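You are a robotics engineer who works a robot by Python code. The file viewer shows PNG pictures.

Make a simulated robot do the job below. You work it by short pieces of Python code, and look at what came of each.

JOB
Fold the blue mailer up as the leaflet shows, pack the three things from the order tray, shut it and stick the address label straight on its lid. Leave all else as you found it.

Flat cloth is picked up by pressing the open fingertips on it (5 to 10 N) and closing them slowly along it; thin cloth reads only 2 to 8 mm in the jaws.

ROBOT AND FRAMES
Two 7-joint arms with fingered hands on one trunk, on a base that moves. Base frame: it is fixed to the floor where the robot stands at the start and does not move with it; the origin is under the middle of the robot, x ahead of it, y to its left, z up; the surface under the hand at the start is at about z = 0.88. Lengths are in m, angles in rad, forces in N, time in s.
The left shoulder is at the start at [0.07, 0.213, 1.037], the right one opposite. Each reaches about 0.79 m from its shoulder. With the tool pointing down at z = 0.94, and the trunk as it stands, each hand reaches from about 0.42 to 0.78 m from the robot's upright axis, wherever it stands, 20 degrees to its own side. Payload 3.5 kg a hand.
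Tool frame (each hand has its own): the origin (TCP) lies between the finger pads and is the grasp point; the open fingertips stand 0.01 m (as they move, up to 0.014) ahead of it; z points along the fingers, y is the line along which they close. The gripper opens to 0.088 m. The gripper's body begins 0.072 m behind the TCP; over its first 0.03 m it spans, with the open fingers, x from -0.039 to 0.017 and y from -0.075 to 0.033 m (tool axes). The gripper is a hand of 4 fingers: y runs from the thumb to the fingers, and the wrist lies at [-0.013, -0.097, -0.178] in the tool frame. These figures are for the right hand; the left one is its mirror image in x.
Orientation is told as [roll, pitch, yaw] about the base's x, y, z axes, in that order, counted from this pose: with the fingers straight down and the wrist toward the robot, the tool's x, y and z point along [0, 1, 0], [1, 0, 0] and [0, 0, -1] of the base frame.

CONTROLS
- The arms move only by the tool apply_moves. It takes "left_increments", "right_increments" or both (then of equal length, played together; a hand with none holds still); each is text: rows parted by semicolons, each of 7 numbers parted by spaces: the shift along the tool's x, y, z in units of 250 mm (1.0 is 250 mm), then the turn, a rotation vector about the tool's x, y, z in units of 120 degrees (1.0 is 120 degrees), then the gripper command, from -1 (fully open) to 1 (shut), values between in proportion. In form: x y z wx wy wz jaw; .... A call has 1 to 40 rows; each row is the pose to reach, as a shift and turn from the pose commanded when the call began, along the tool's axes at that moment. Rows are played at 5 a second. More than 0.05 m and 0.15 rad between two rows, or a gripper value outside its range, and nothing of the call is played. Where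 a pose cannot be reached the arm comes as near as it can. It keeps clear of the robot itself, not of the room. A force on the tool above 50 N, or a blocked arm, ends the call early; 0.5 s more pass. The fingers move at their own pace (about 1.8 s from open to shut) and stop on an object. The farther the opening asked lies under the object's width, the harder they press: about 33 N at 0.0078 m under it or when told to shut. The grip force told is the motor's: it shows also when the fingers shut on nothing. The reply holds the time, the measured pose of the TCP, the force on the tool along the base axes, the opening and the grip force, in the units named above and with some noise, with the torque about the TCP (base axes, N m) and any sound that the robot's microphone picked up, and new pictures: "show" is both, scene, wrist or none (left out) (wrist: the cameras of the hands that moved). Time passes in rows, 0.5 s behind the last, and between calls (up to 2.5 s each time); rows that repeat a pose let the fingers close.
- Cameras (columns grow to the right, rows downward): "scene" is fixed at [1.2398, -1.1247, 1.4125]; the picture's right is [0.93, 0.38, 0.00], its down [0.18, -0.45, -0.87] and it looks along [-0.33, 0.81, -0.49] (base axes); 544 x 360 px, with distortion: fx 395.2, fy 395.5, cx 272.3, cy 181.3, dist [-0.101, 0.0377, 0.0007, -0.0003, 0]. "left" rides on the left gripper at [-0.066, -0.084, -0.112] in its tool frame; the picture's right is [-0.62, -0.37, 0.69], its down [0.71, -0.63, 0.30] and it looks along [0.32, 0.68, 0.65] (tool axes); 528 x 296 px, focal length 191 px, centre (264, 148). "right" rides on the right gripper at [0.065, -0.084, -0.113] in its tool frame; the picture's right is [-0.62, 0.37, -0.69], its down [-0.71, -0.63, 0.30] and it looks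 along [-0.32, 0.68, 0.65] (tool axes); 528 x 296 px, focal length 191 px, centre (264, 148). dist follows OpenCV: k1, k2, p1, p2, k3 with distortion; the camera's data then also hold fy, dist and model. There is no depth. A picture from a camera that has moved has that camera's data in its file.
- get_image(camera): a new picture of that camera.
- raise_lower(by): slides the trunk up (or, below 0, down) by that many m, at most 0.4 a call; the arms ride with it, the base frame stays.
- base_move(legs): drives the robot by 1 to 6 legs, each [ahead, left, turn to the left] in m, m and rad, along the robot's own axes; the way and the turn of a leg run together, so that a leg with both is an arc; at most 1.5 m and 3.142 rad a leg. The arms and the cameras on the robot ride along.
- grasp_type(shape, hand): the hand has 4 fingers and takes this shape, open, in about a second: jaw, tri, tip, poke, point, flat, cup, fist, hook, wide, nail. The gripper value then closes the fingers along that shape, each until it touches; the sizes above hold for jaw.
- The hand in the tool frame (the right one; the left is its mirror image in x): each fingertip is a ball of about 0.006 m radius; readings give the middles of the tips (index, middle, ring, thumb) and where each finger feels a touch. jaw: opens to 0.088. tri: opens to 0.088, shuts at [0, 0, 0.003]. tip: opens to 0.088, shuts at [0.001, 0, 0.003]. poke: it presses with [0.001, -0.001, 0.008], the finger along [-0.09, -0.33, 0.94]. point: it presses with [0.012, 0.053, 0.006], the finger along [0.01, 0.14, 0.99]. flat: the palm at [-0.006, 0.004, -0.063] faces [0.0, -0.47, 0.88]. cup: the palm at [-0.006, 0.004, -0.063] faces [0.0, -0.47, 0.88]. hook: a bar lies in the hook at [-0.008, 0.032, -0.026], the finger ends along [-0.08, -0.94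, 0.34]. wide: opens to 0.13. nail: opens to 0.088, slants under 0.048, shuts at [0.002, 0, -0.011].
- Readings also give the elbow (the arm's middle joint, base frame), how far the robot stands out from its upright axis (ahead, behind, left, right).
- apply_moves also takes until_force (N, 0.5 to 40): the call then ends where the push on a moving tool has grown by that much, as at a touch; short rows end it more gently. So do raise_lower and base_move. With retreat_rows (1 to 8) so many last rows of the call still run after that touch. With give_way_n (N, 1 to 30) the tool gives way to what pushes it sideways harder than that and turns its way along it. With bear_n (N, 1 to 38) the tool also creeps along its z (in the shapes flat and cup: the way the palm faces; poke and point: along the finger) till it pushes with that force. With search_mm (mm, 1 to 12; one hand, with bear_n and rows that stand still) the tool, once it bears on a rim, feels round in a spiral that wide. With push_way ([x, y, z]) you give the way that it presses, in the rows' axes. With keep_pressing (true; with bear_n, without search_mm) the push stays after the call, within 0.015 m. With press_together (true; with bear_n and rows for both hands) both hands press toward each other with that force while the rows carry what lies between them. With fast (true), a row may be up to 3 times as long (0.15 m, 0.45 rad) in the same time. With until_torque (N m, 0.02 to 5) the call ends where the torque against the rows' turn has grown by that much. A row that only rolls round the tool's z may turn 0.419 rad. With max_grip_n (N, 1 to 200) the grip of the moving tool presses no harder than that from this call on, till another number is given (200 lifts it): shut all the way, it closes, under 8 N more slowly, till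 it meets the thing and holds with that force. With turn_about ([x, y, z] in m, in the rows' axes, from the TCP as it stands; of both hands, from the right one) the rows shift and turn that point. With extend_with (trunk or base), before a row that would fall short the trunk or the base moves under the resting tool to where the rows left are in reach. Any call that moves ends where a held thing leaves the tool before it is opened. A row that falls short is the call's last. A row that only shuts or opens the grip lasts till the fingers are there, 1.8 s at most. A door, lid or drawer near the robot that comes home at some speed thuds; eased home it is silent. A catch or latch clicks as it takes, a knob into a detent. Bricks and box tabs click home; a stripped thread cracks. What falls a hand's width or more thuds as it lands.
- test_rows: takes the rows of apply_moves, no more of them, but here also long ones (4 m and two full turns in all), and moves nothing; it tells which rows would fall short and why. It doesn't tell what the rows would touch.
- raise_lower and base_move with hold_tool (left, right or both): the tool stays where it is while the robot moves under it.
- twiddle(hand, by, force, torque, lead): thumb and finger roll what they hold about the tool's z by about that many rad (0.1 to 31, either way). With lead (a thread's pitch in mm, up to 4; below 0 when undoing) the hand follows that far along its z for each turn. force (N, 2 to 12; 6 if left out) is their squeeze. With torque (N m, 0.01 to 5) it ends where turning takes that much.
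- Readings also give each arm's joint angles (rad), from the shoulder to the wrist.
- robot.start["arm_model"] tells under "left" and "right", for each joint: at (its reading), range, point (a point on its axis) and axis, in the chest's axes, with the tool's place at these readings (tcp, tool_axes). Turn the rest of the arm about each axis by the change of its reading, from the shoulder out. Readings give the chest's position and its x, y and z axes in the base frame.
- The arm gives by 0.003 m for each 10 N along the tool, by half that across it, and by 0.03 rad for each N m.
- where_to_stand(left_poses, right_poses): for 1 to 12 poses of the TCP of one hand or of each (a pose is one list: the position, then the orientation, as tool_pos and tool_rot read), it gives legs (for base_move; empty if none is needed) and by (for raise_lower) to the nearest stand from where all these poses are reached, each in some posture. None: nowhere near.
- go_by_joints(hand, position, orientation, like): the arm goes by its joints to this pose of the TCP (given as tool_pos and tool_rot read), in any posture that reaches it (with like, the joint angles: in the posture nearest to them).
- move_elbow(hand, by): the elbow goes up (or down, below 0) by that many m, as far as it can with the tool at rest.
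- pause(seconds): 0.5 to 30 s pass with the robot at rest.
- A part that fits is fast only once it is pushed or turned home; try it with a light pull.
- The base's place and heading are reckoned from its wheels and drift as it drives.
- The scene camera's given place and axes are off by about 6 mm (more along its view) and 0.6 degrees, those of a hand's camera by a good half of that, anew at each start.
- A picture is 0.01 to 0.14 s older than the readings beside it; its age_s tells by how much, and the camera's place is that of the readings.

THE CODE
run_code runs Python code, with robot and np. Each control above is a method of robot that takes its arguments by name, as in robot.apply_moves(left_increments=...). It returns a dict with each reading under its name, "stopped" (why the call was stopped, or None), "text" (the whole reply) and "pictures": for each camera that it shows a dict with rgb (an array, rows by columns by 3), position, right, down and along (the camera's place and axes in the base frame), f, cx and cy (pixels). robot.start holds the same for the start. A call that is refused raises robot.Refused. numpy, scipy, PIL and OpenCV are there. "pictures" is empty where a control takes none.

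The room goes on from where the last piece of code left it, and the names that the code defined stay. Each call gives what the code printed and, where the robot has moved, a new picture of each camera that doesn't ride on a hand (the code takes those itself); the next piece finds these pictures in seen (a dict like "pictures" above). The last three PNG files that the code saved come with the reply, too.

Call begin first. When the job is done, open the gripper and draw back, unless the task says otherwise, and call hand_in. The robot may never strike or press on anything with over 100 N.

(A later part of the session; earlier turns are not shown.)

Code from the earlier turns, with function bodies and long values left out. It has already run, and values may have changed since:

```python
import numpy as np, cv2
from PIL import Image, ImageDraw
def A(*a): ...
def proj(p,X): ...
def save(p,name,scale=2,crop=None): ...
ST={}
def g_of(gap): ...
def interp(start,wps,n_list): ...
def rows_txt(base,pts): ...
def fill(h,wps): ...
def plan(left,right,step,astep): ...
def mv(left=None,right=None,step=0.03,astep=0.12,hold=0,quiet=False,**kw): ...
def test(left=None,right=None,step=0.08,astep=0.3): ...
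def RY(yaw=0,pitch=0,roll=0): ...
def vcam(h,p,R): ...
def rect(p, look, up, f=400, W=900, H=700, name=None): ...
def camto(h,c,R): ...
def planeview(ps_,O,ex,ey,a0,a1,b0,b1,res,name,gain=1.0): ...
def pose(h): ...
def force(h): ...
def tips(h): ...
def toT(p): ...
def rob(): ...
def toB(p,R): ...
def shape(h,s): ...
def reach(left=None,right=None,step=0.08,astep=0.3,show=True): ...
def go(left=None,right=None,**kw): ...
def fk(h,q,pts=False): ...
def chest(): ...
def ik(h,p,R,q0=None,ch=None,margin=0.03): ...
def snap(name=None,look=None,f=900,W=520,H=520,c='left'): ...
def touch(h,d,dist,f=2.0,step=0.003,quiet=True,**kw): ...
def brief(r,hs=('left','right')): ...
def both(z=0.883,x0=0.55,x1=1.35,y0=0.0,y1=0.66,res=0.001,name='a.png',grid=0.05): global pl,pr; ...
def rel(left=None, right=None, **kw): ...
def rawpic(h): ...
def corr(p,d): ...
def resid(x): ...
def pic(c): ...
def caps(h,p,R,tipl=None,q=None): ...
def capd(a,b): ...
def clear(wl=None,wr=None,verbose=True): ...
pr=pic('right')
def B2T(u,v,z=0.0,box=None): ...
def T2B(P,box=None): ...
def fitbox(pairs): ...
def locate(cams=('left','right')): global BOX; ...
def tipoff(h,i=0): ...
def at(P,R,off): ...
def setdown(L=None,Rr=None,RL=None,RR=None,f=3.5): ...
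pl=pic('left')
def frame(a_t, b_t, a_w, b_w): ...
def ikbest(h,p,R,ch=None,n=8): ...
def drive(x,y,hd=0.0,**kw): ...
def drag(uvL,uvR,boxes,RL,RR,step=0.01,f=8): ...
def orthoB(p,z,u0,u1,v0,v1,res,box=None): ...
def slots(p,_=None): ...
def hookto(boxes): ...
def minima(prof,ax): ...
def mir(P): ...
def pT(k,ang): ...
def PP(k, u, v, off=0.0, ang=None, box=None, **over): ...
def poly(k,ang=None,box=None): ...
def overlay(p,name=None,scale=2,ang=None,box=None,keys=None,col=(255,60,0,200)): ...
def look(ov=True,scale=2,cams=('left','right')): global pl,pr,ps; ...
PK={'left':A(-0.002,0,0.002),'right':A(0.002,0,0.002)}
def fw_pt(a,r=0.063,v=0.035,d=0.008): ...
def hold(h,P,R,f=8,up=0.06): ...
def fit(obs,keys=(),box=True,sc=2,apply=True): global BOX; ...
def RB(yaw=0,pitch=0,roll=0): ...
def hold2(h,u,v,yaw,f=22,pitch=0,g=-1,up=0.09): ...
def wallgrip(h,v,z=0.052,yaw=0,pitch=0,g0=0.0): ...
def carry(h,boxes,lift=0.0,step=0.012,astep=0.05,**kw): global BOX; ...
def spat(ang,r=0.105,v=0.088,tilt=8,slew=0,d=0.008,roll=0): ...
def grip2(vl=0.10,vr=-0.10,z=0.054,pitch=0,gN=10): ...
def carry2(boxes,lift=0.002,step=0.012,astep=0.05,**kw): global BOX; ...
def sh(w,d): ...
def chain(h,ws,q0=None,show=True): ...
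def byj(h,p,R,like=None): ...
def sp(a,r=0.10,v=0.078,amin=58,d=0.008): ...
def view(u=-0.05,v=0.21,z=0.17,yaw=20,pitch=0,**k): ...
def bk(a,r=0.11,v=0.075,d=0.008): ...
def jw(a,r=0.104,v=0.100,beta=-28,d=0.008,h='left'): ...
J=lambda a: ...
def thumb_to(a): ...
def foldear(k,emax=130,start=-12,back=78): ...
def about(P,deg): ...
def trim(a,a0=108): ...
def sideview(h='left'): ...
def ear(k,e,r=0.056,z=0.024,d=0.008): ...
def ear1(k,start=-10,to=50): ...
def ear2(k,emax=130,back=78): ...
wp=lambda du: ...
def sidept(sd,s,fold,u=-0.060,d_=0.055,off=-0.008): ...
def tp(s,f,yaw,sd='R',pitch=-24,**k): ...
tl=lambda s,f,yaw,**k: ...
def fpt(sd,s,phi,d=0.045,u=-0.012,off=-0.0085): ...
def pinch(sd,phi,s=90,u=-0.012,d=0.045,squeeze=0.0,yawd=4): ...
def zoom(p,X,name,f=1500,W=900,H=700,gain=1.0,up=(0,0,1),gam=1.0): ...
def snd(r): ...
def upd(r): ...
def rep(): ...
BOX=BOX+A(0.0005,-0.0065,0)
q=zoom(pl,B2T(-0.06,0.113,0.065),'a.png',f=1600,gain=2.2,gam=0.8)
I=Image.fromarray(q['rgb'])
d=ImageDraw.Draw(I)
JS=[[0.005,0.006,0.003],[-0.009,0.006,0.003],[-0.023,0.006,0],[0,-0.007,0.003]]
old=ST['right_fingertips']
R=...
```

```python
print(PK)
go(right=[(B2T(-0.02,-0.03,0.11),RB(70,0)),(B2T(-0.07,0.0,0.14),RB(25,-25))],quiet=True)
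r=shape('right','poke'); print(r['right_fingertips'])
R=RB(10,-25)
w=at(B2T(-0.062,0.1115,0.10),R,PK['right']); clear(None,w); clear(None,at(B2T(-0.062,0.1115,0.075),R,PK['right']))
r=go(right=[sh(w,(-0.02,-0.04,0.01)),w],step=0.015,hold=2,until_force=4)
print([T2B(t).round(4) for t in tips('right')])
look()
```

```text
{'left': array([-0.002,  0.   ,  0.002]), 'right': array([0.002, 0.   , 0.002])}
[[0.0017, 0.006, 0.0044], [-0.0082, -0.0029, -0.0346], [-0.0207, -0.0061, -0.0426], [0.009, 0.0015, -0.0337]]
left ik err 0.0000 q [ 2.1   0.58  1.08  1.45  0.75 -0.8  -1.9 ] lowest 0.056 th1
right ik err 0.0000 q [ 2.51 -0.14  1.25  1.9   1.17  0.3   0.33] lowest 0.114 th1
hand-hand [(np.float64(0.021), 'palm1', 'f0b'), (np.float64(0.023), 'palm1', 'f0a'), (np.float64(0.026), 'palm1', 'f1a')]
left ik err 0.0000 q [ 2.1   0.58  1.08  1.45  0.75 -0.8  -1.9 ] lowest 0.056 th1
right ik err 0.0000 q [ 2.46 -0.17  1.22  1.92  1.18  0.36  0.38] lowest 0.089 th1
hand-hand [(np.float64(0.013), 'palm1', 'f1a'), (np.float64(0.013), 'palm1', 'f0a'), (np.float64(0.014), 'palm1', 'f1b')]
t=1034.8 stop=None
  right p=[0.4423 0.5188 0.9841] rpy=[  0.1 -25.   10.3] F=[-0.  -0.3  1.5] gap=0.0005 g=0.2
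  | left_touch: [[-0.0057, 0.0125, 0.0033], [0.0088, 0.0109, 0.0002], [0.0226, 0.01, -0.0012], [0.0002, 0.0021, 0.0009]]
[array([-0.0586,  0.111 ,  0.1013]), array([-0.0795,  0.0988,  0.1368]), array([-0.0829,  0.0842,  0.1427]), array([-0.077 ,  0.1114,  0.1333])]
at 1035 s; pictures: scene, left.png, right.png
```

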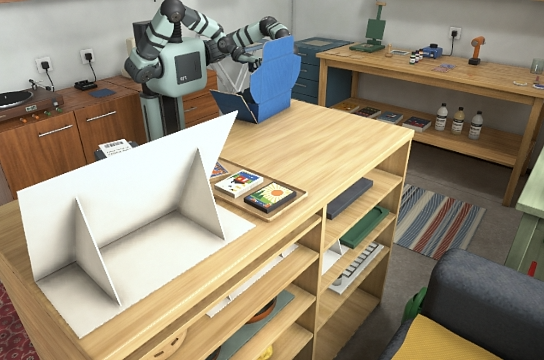

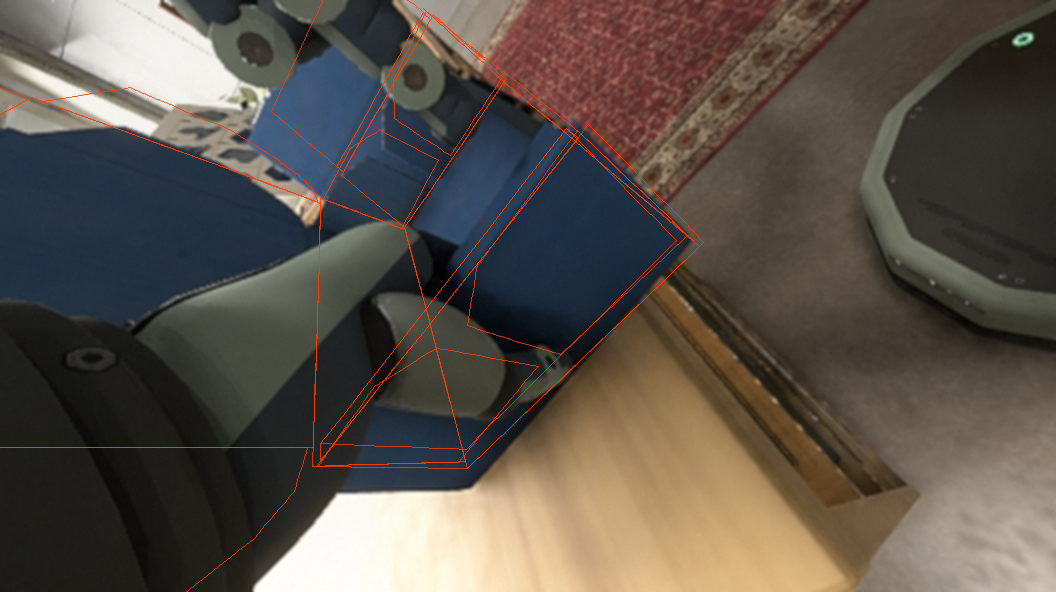

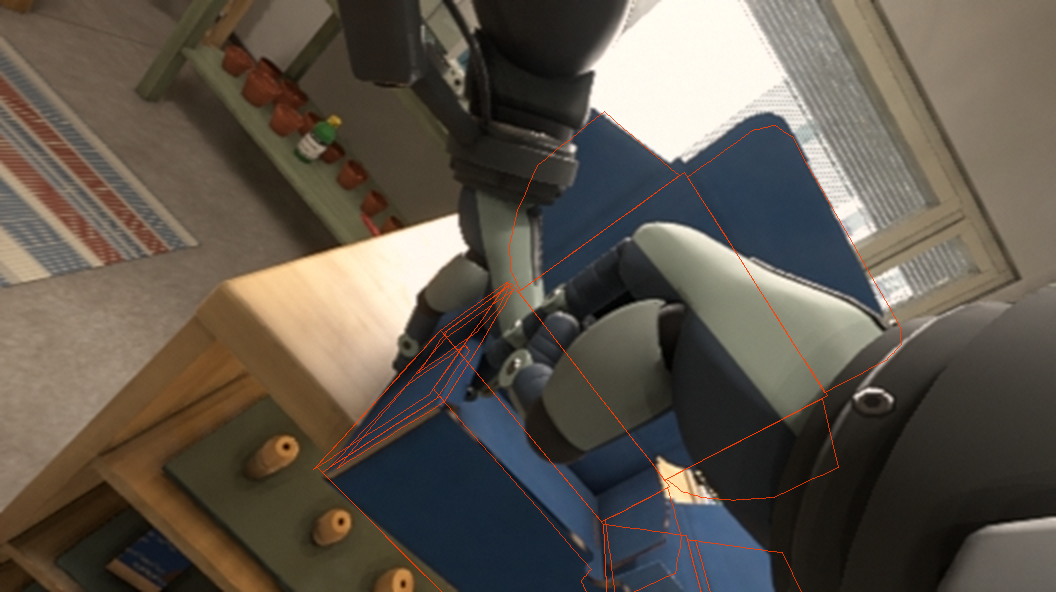

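```python
fit([(pl,'sL',-0.077,0.118,695,242),(pl,'sL',0.077,0.118,472,487),(pl,'sL',-0.077,0.191,578,131),(pr,'sL',-0.077,0.118,322,468)],keys=(),box=True)
q=zoom(pr,B2T(-0.07,0.113,0.06),'a.png',f=1600,gain=2.2,gam=0.8)
print(T2B(pr['position']),[T2B(t).round(4) for t in tips('left')],T2B(tips('right')[0]))
```

```text
box [0.5148 0.4137 4.524 ] {} res [-0.1  0.9 -1.4  0.3 -0.  -0.5 -0.4  0.6]
[-0.1965  0.1603  0.1699] [array([-0.016 ,  0.1031,  0.0201]), array([-0.0002,  0.1035,  0.022 ]), array([0.013 , 0.1024, 0.0238]), array([-0.0095,  0.1186,  0.0222])] [-0.0614  0.1122  0.1013]
at 1035 s; pictures: a.png
```

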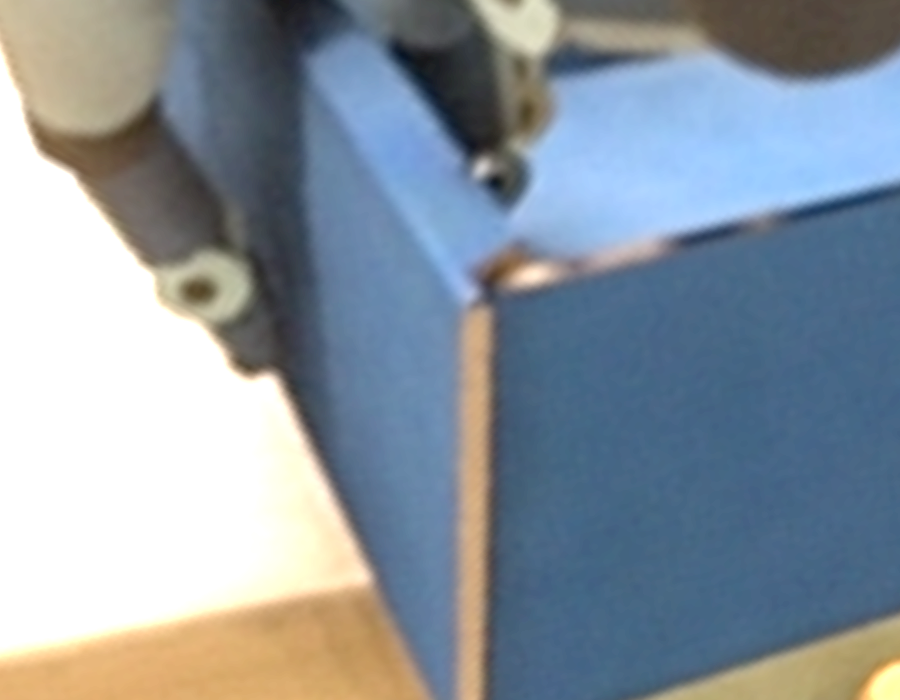

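```python
r=mv(left=[(None,None,1.0)],hold=3,max_grip_n=6)
t0=T2B(tips('right')[0]); d=B2T(-0.060,0.1105,0.092)-tips('right')[0]
rel(right=d,hold=1,quiet=True)
r=touch('right',A(0,0,-1),0.02,3,0.0015,quiet=False)
print(T2B(tips('right')[0]))
R=pose('right')[1]
for f in (10,18):
    r=rel(right=(0,0,0),hold=8,bear_n=f,push_way=list(R.T@A(0,0,-1)),keep_pressing=True)
    print(f,T2B(tips('right')[0]),force('left').round(1))
look(ov=False)
q=zoom(pr,B2T(-0.07,0.113,0.06),'a.png',f=1600,gain=2.2,gam=0.8)
```

```text
t=1036.8 stop=None
  left p=[0.4946 0.5305 0.9045] rpy=[  0.   -0.3 -88.5] F=[-0.3  1.1  0.1] gap=0.0116 g=6.4
  | left_touch: [[-0.0061, 0.0117, 0.0028], [0.0092, 0.0114, 0.0025], -, [0.0, 0.0026, 0.0016]]
t=1039.9 stop=stopped in row 9 (right hand): FORCE; 
  right p=[0.4445 0.5171 0.9652] rpy=[  0.1 -25.   10.3] F=[0.3 0.5 1.6] gap=0.0005 g=0.1
  | left_touch: [[-0.0073, 0.0123, 0.0036], [0.0092, 0.0106, 0.0021], -, [0.0003, 0.0018, 0.002]]
  | right_touch: [[-0.0015, 0.0014, 0.0076], -, -, -]
[-0.0594  0.1103  0.0824]
t=1042.2 stop=None
  right p=[0.4433 0.5174 0.9638] rpy=[ -0.1 -25.5  10.3] F=[1.  0.3 8.8] gap=0.0005 g=0.0
  | left_touch: [[-0.0056, 0.0128, 0.0035], [0.0092, 0.0113, 0.0019], -, [-0.0007, 0.0016, 0.002]]
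  | right_touch: [[-0.0011, 0.0015, 0.0069], -, -, -]
10 [-0.0629  0.1107  0.0806] [-0.2 -0.2 -0.3]
t=1044.1 stop=None
  right p=[0.443  0.5174 0.9634] rpy=[  0.2 -25.8  10.3] F=[-1.3 -0.1 17.5] gap=0.0005 g=0.1
  | left_touch: [[-0.0051, 0.0126, 0.0029], [0.0087, 0.0111, 0.0014], -, [0.0004, 0.0018, 0.002]]
  | right_touch: [[-0.0023, 0.0042, 0.0078], -, -, -]
18 [-0.0614  0.1107  0.0807] [ 0.8  0.9 -0.8]
at 1044 s; pictures: scene, left.png, right.png, a.png
```

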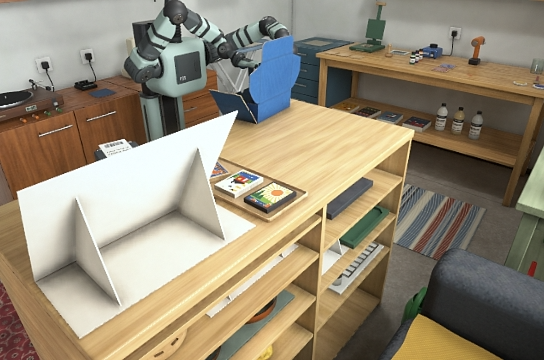

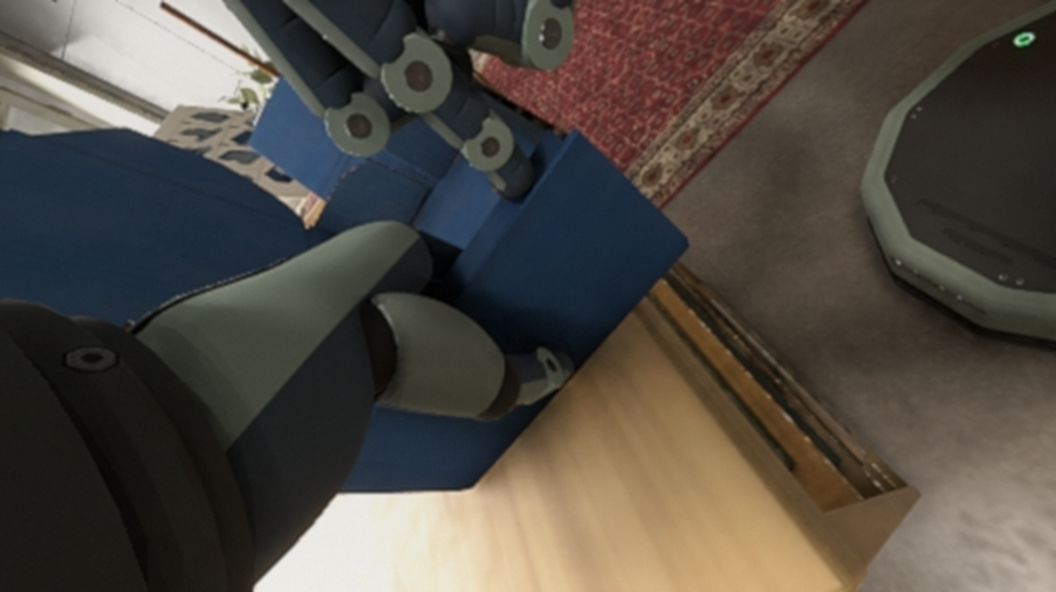

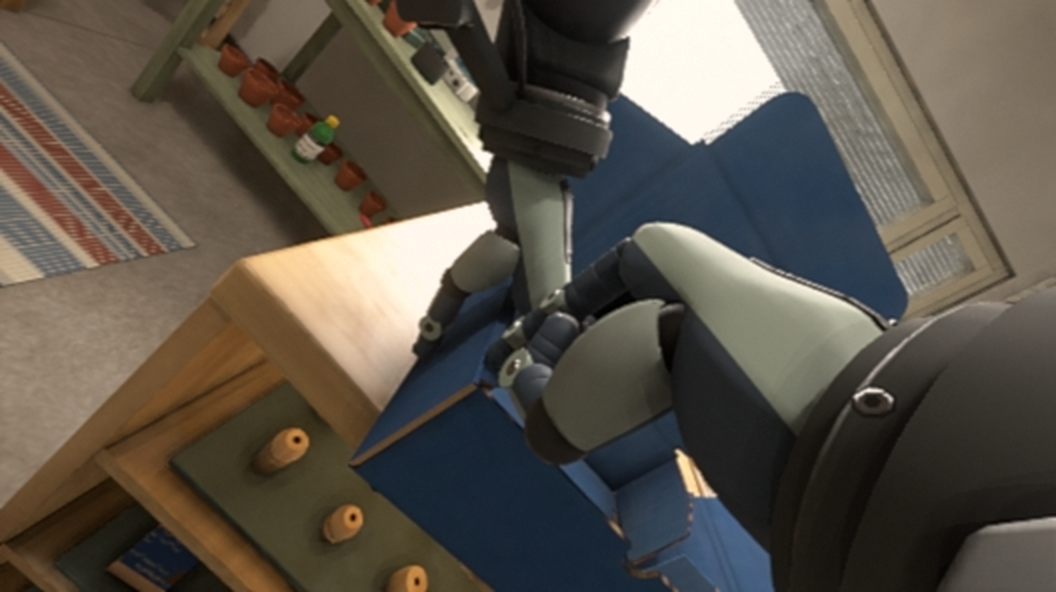

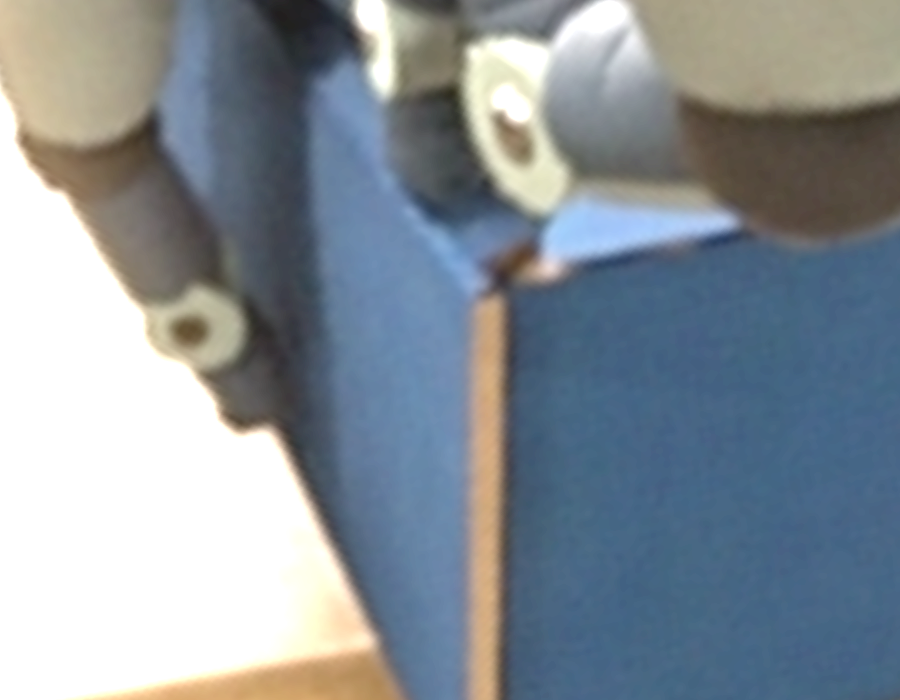

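```python
r=rel(right=(0,0,0.012),hold=1,quiet=True)
d=B2T(-0.056,0.1070,0.090)-tips('right')[0]
rel(right=d,hold=2,quiet=True,until_force=4)
r=touch('right',A(0,0,-1),0.02,3,0.0015,quiet=False)
print(T2B(tips('right')[0]))
R=pose('right')[1]
for f in (10,18,26):
    r=rel(right=(0,0,0),hold=8,bear_n=f,push_way=list(R.T@A(0,0,-1)),keep_pressing=True)
    print(f,T2B(tips('right')[0]),force('left').round(1))
    if 'click' in r['text'] or T2B(tips('right')[0])[2]<0.072: break
look(ov=False)
q=zoom(pr,B2T(-0.07,0.113,0.06),'a.png',f=1600,gain=2.2,gam=0.8)
```

```text
t=1048.2 stop=stopped in row 8 (right hand): FORCE; 
  right p=[0.4514 0.5125 0.9658] rpy=[  0.1 -25.   10.4] F=[-0.  -1.3 -0.1] gap=0.0005 g=0.0
  | left_touch: [[-0.0051, 0.0119, 0.003], [0.0093, 0.0111, 0.0024], -, [-0.0002, 0.0033, 0.0021]]
  | right_touch: [[0.0041, -0.0003, 0.0068], -, -, -]
[-0.0533  0.1054  0.0821]
t=1050.1 stop=None
  right p=[0.4509 0.5121 0.9643] rpy=[  0.2 -25.5  10.3] F=[-1.1  0.4  9.6] gap=0.0005 g=0.0
  | left_touch: [[-0.005, 0.0117, 0.0033], [0.0085, 0.0103, 0.0015], -, [0.001, 0.0032, 0.0017]]
  | right_touch: [[0.0042, 0.0022, 0.0084], -, -, -]
10 [-0.0558  0.1057  0.0817] [ 0.5 -0.3  0.4]
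t=1052.4 stop=None
  right p=[0.4499 0.5131 0.9637] rpy=[  0.2 -25.8  10.3] F=[-6.8 -2.  16.5] gap=0.0005 g=0.1
  | left_touch: [[-0.0051, 0.0122, 0.0038], [0.0088, 0.0109, 0.0024], -, [0.0008, 0.0011, 0.0023]]
  | right_touch: [[0.0036, 0.004, 0.0074], -, -, -]
18 [-0.055   0.1063  0.0799] [2.8 0.4 0.1]
t=1054.4 stop=None
  right p=[0.4496 0.5117 0.9626] rpy=[  0.7 -26.4  10.2] F=[-9.6 -1.5 25.3] gap=0.0005 g=0.2
  | left_touch: [[-0.0045, 0.0119, 0.0028], [0.0085, 0.011, 0.0016], -, [0.0011, 0.002, 0.0015]]
  | right_touch: [[0.0036, 0.0051, 0.0089], -, -, -]
26 [-0.0531  0.1039  0.0808] [3.2 1.  0.3]
at 1054 s; pictures: scene, left.png, right.png, a.png
```

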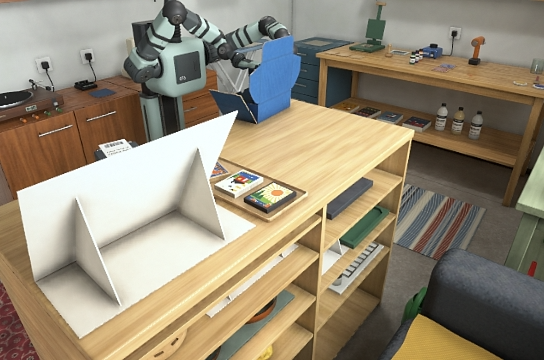

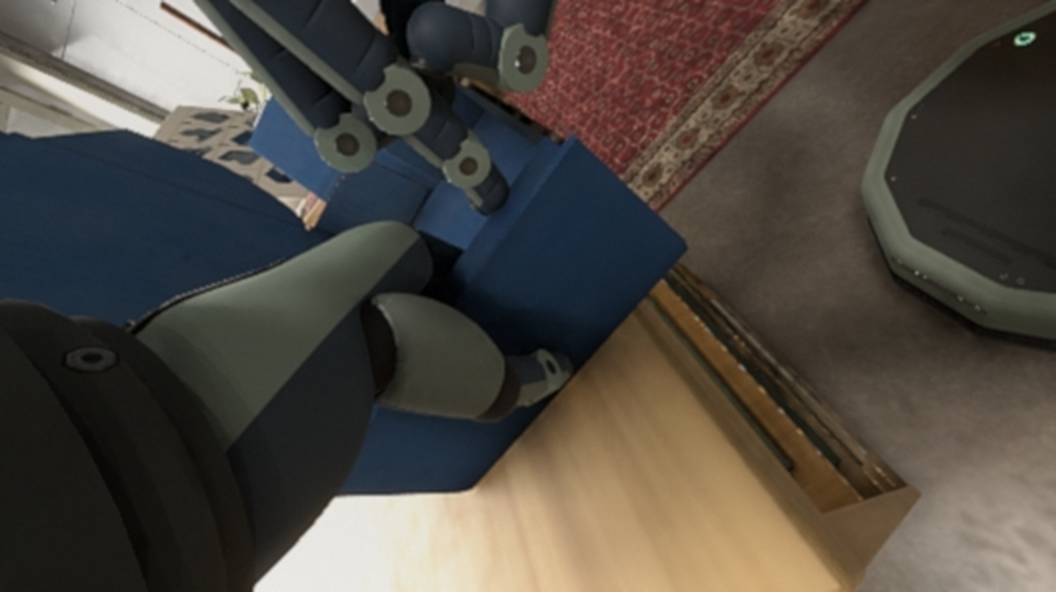

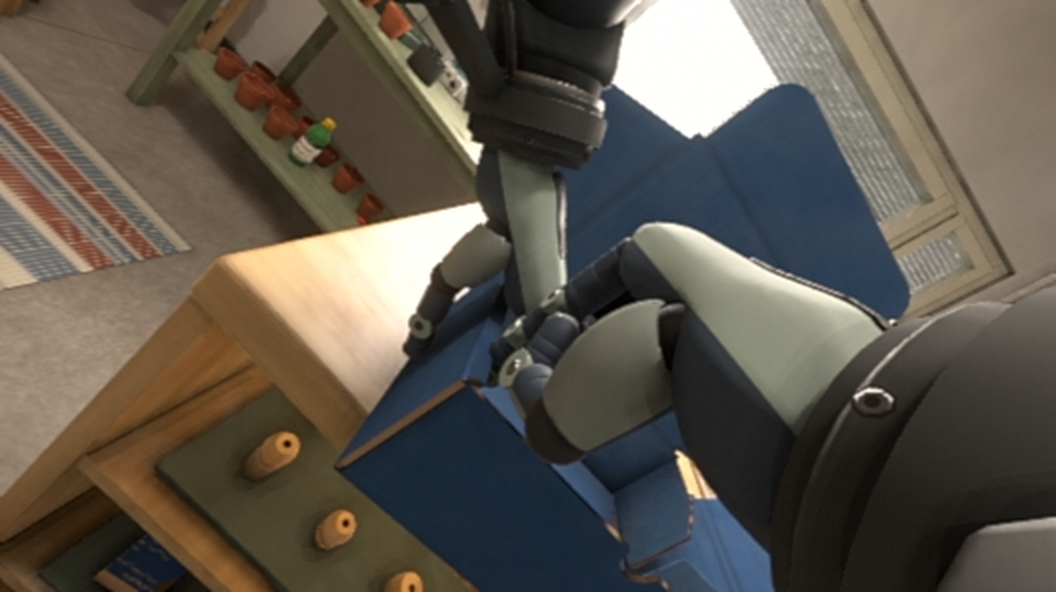

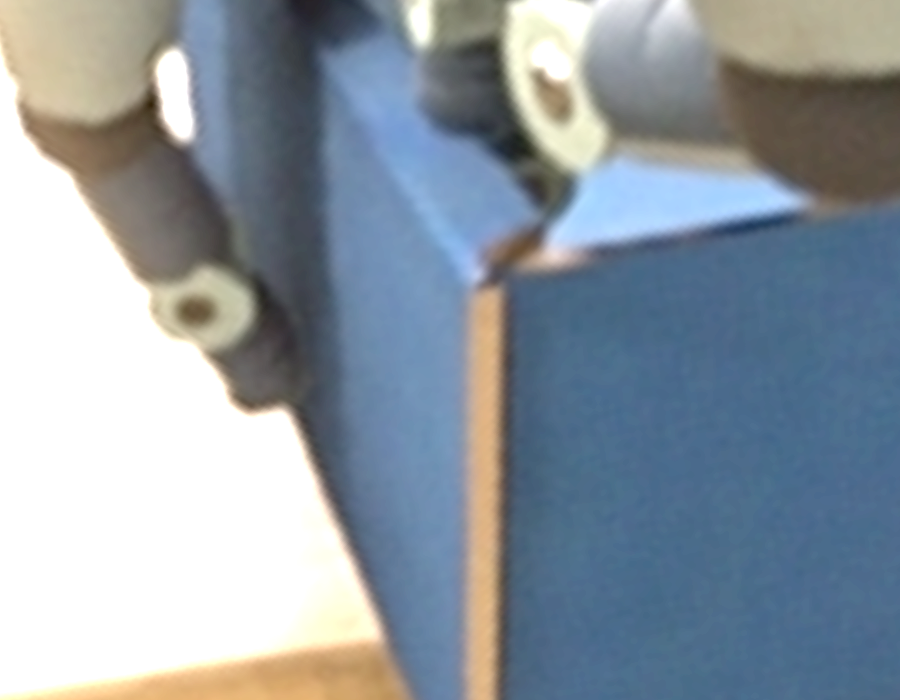

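```python
R=pose('right')[1]
r=rel(right=(-0.002,0.001,0.002),hold=8,bear_n=12,push_way=list(R.T@A(0,0,-1)),keep_pressing=True)
print(T2B(tips('right')[0]))
r=mv(left=[(None,None,1.0)],hold=6,max_grip_n=200)
print(T2B(tips('right')[0]),force('right').round(1),[T2B(t).round(4) for t in tips('left')])
look(ov=False)
q=zoom(pr,B2T(-0.07,0.113,0.06),'a.png',f=1600,gain=2.2,gam=0.8)
```

```text
t=1056.7 stop=None
  right p=[0.45   0.5121 0.9627] rpy=[  0.2 -25.7  10.3] F=[-3.5 -0.1 12.3] gap=0.0005 g=0.0
  | left_touch: [[-0.0046, 0.0126, 0.0033], [0.0092, 0.0103, 0.0023], -, [0.0006, 0.002, 0.0019]]
  | right_touch: [[0.0028, 0.0066, 0.0092], -, -, -]
[-0.051   0.1042  0.0796]
t=1058.3 stop=None
  left p=[0.4939 0.5308 0.9038] rpy=[  0.   -0.2 -88.7] F=[-0.4  2.1  0.9] gap=0.0095 g=32.8
  | left_touch: [[-0.0004, 0.0116, 0.0019], [0.0086, 0.0112, 0.0018], [0.0232, 0.0106, -0.0002], [-0.0006, 0.0019, 0.0005]]
  | right_touch: [[0.0028, 0.006, 0.0078], -, -, -]
[-0.0537  0.106   0.0821] [-1.6 -1.2 12.8] [array([-0.0137,  0.1033,  0.0207]), array([-0.0035,  0.1038,  0.0211]), array([0.0113, 0.1032, 0.0231]), array([-0.0121,  0.1188,  0.0218])]
at 1058 s; pictures: scene, left.png, right.png, a.png
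```

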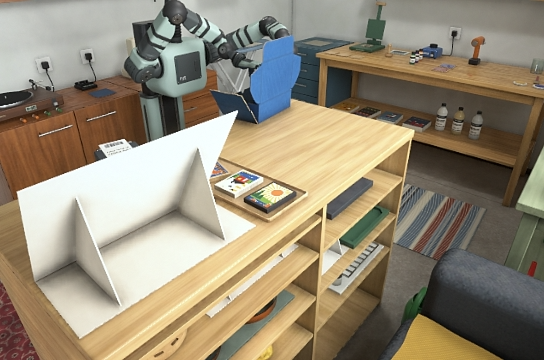

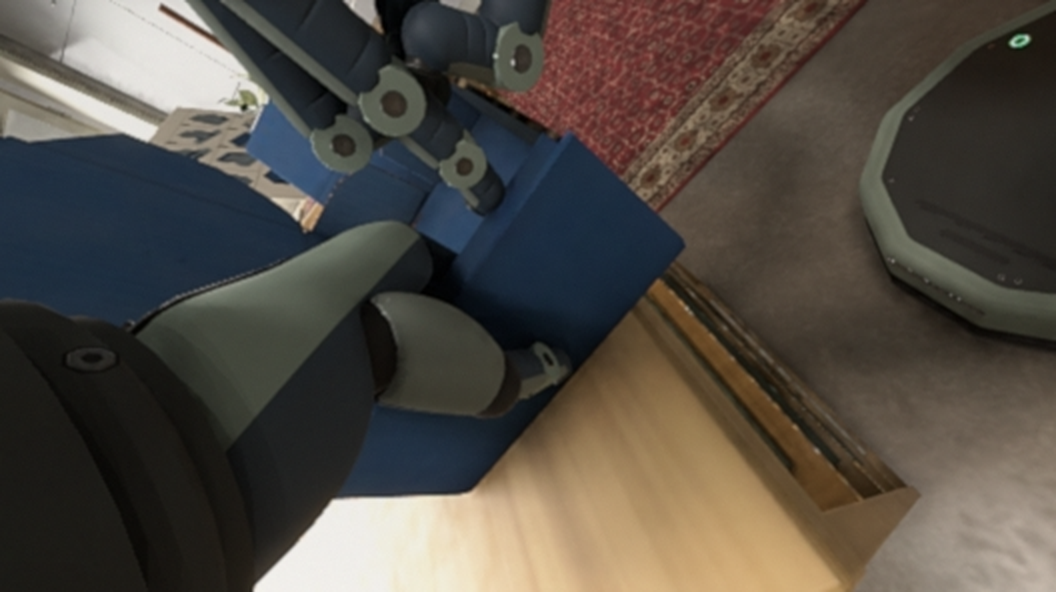

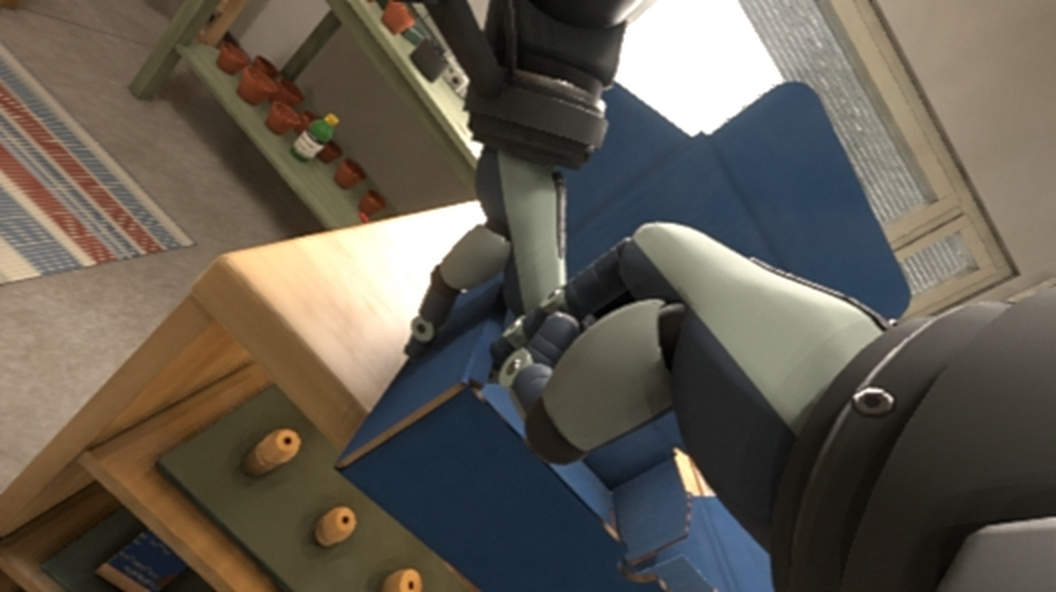

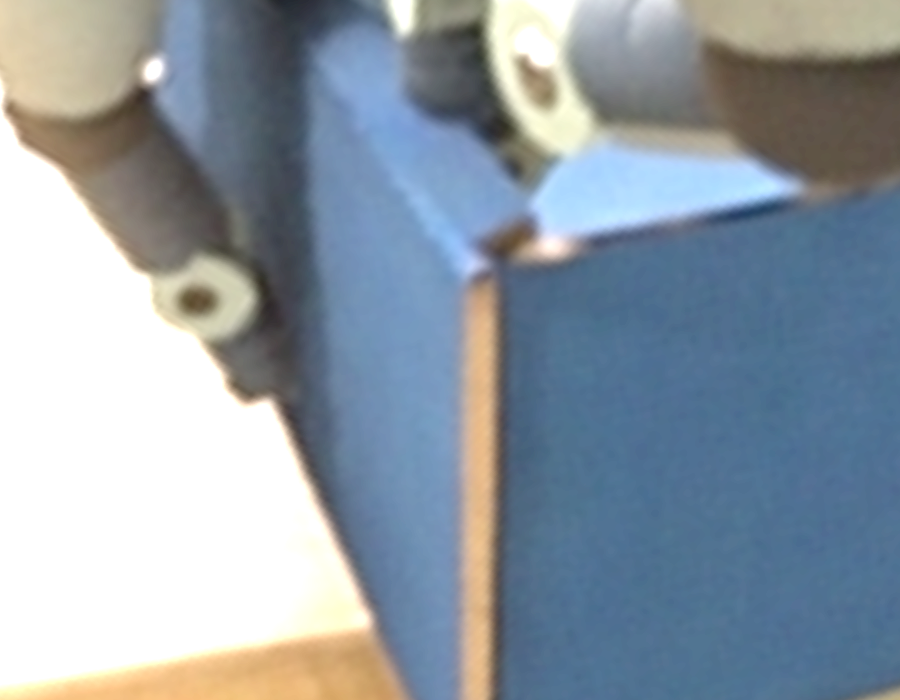

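```python
r=mv(left=[(None,None,g_of(0.036))],hold=6)
print([T2B(t).round(4) for t in tips('left')])
r=rel(right=(0,0,0.015),step=0.003,hold=3)
look(ov=False)
q=zoom(pr,B2T(-0.07,0.113,0.06),'a.png',f=1600,gain=2.2,gam=0.8)
```

```text
t=1061.9 stop=None
  left p=[0.4953 0.5314 0.9037] rpy=[ -0.1  -0.2 -88.5] F=[-0.4 -0.8  0.7] gap=0.0364 g=0.0
  | right_touch: [[0.003, 0.0062, 0.0086], -, -, -]
[array([-0.0165,  0.0954,  0.0198]), array([-0.0029,  0.0947,  0.0198]), array([0.0114, 0.0933, 0.0233]), array([-0.0093,  0.1436,  0.0196])]
t=1064.0 stop=None
  right p=[0.4509 0.5132 0.9685] rpy=[ -0.1 -25.   10.4] F=[-0.2  0.2 -0.7] gap=0.0005 g=0.0
at 1064 s; pictures: scene, left.png, right.png, a.png
```

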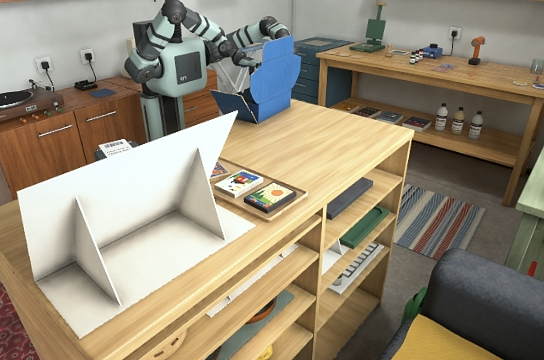

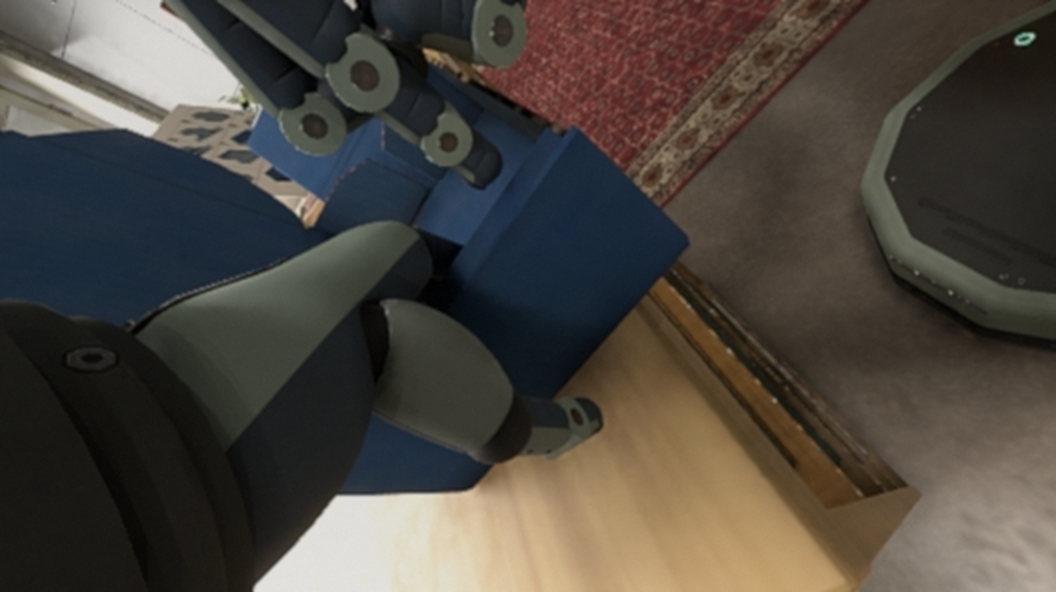

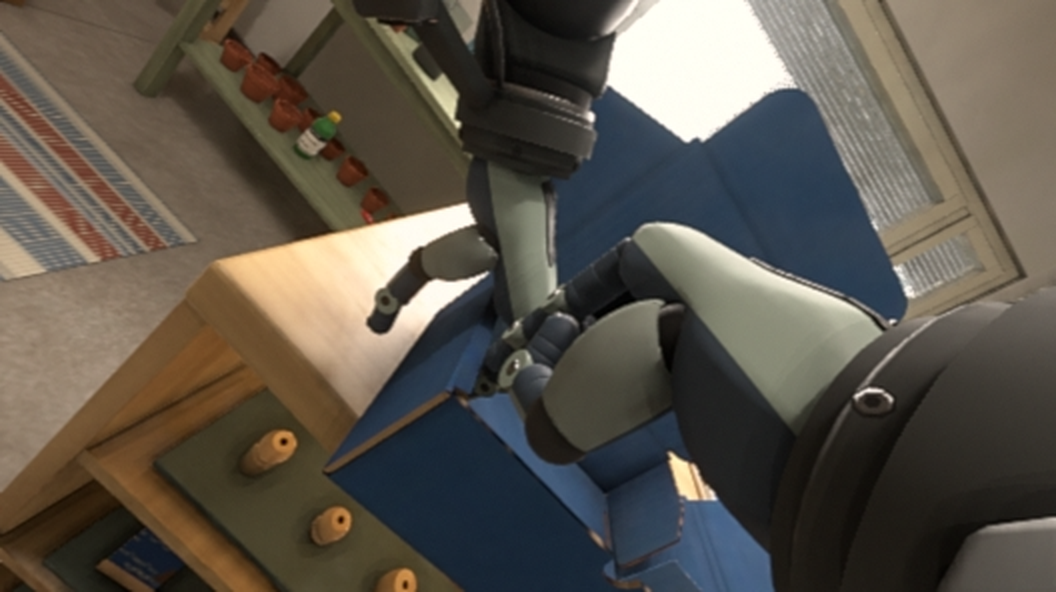

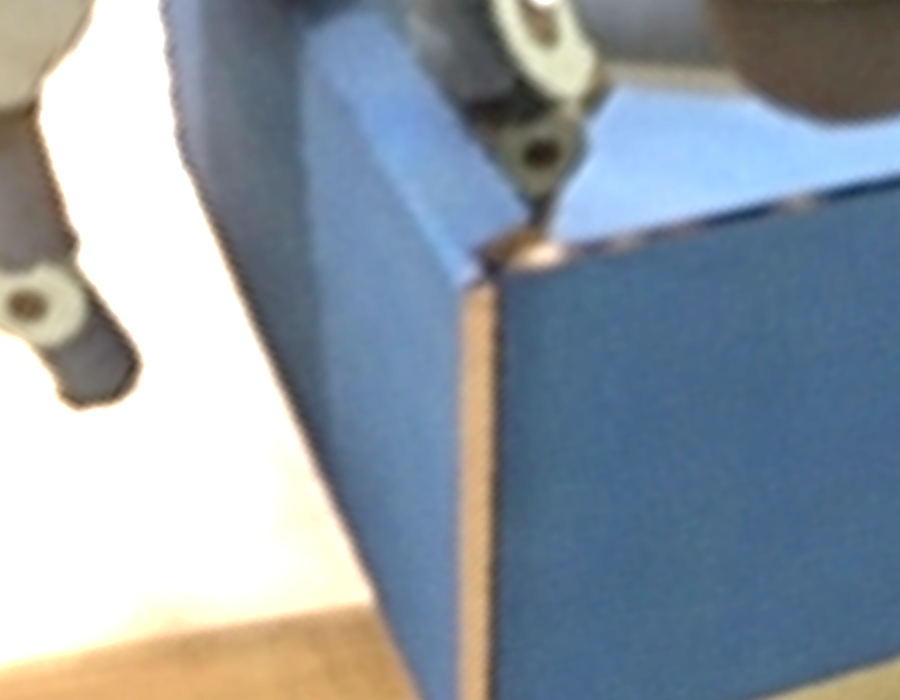

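```python
go(right=[(B2T(-0.07,0.04,0.13),RB(20,-20)),(B2T(-0.02,-0.04,0.12),RB(70,-5))],quiet=True)
r=rel(left=(0,-0.003,0.0),quiet=True)
r=rel(left=(0,0,0.085),step=0.01,hold=1,until_force=4)
go(left=[(B2T(-0.01,0.19,0.15),RB(-75,0))],quiet=True)
w=(B2T(0.0,0.04,0.03),RB(75,0)); clear(None,w)
go(right=[(B2T(0.0,0.04,0.11),RB(75,0)),w],quiet=True,hold=2)
look(ov=False)
q=zoom(pr,B2T(-0.01,0.11,0.02),'a.png',f=900,gain=2.2,gam=0.8)
```

```text
t=1072.2 stop=None
  left p=[0.4966 0.5268 0.9891] rpy=[ -0.1  -0.2 -88.5] F=[ 0.2 -0.   0.7] gap=0.0364 g=0.0
left ik err 0.0000 q [ 2.4   0.68  1.04  1.4   0.97 -0.89 -1.75] lowest 0.18 th1
right ik err 0.0000 q [ 2.13  0.2   0.97  1.33  0.41 -0.68 -1.37] lowest 0.063 th1
hand-hand [(np.float64(0.09), 'f0b', 'palm1'), (np.float64(0.093), 'f1b', 'palm1'), (np.float64(0.094), 'f0b', 'f0a')]
at 1075 s; pictures: scene, left.png, right.png, a.png
```

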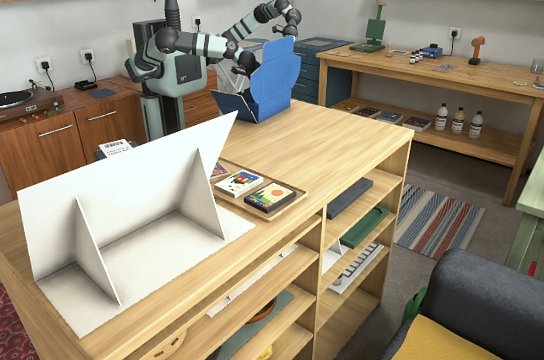

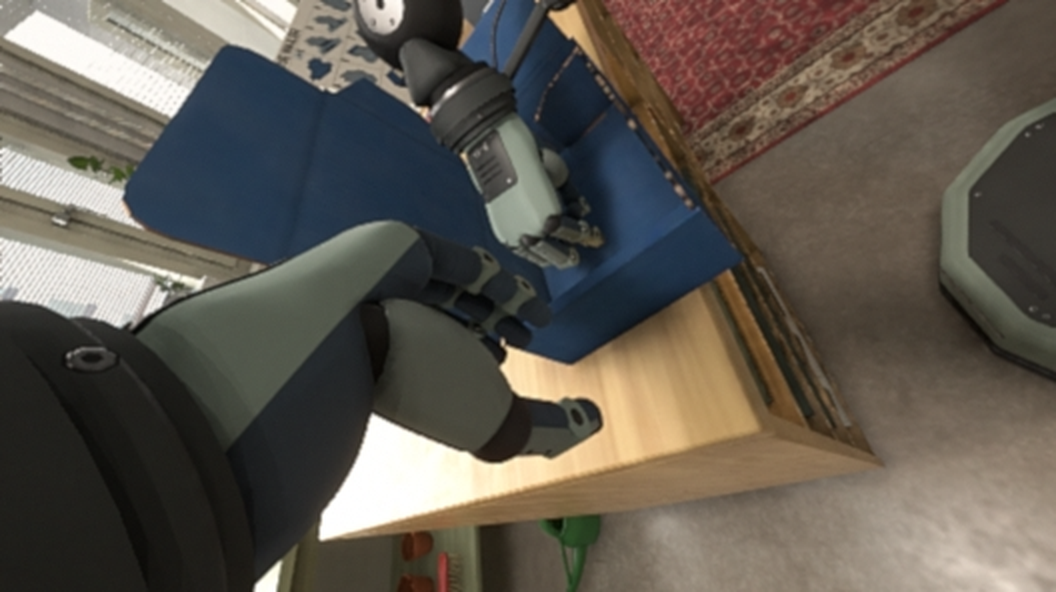

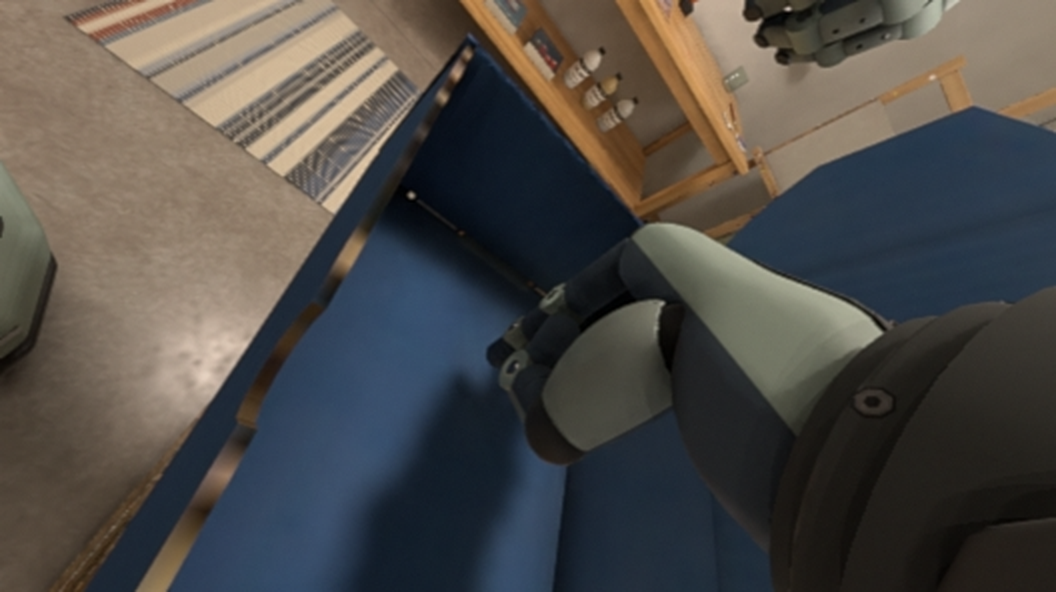

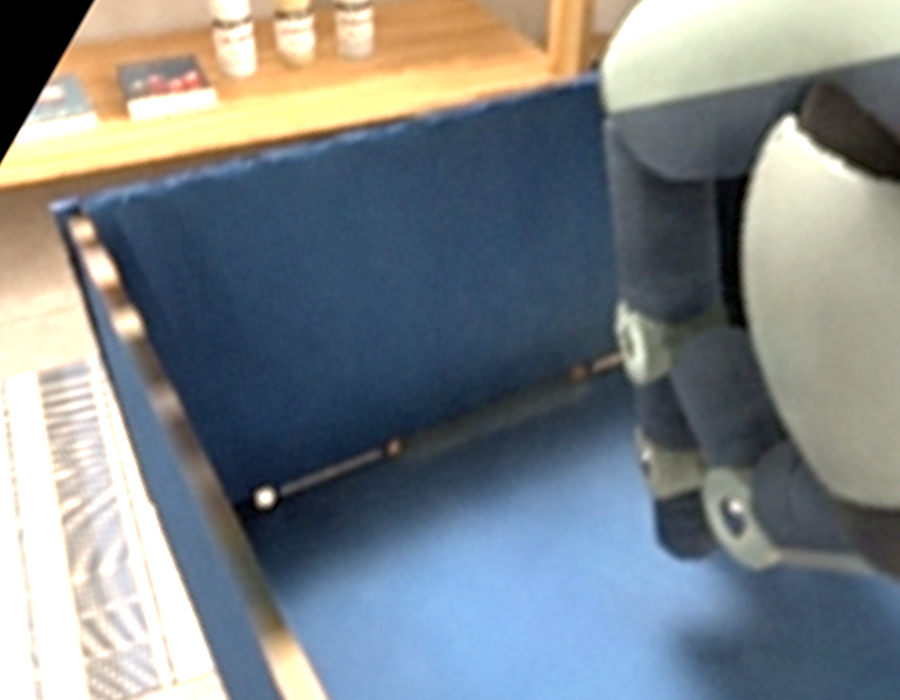

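```python
fit([(pl,'sL',-0.077,0.118,741,259),(pl,'sL',0.077,0.118,570,363),(pl,'sL',-0.077,0.191,699,208),(pr,'sL',-0.077,0.191,470,34),(pr,'floor',-0.058,0.112,411,196)],keys=(),box=True)
go(right=[(B2T(0.0,0.04,0.11),RB(75,0)),(B2T(-0.03,-0.08,0.14),RB(60,0))],quiet=True)
r=shape('left','poke'); PKL=np.array(r['left_fingertips'][0]); print(PKL)
R=RB(-10,-25)
go(left=[at(B2T(-0.02,0.13,0.12),R,PKL)],quiet=True)
def probe(h,P,f=3,R=None,off=None,dist=0.015):
    R=pose(h)[1] if R is None else R
    go(**{h:[at(P,R,off)]},quiet=True,hold=1)
    r=touch(h,A(0,0,-1),dist,f,0.001)
    r2=upd(robot.pause(seconds=0.5))
    p,Rr=pose(h); t=np.array(ST[h+'_fingertips'][0]); tc=r2.get(h+'_touch',[None])[0]
    print('tip',T2B(p+Rr@off),'meas',T2B(tips(h)[0]),'touch',None if tc is None else T2B(p+Rr@np.array(tc)),'F',force(h).round(1),bool(r['stopped']))
    rel(**{h:(0,0,0.008)},quiet=True)
for v in (0.118,0.115,0.112,0.109,0.106):
    probe('left',B2T(-0.01,v,0.088),R=R,off=PKL)
look()
```

```text
box [0.5159 0.4106 5.4553] {} res [ 0.2 -0.5  0.2 -0.1 -0.8 -0.1  1.2  0.4 -1.2 -3.4]
[-0.0016  0.0044  0.0039]
tip [-0.0111  0.1169  0.082 ] meas [-0.0142  0.117   0.0813] touch [-0.0108  0.1142  0.0767] F [-1.2 -0.4  3. ] True
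tip [-0.0098  0.1131  0.0827] meas [-0.0127  0.1125  0.0824] touch [-0.0137  0.1115  0.0773] F [0.1 0.9 0.6] True
tip [-0.009   0.1105  0.0824] meas [-0.0128  0.1113  0.0812] touch [-0.0135  0.111   0.0774] F [-0.1  0.5  2.3] True
tip [-0.0106  0.1084  0.0807] meas [-0.0146  0.109   0.0797] touch [-0.0098  0.1116  0.0752] F [0.  0.  0.8] True
tip [-0.0087  0.1069  0.0733] meas [-0.0155  0.1069  0.072 ] touch None F [ 0.7 -0.1  0.1] False
at 1105 s; pictures: scene, left.png, right.png
```

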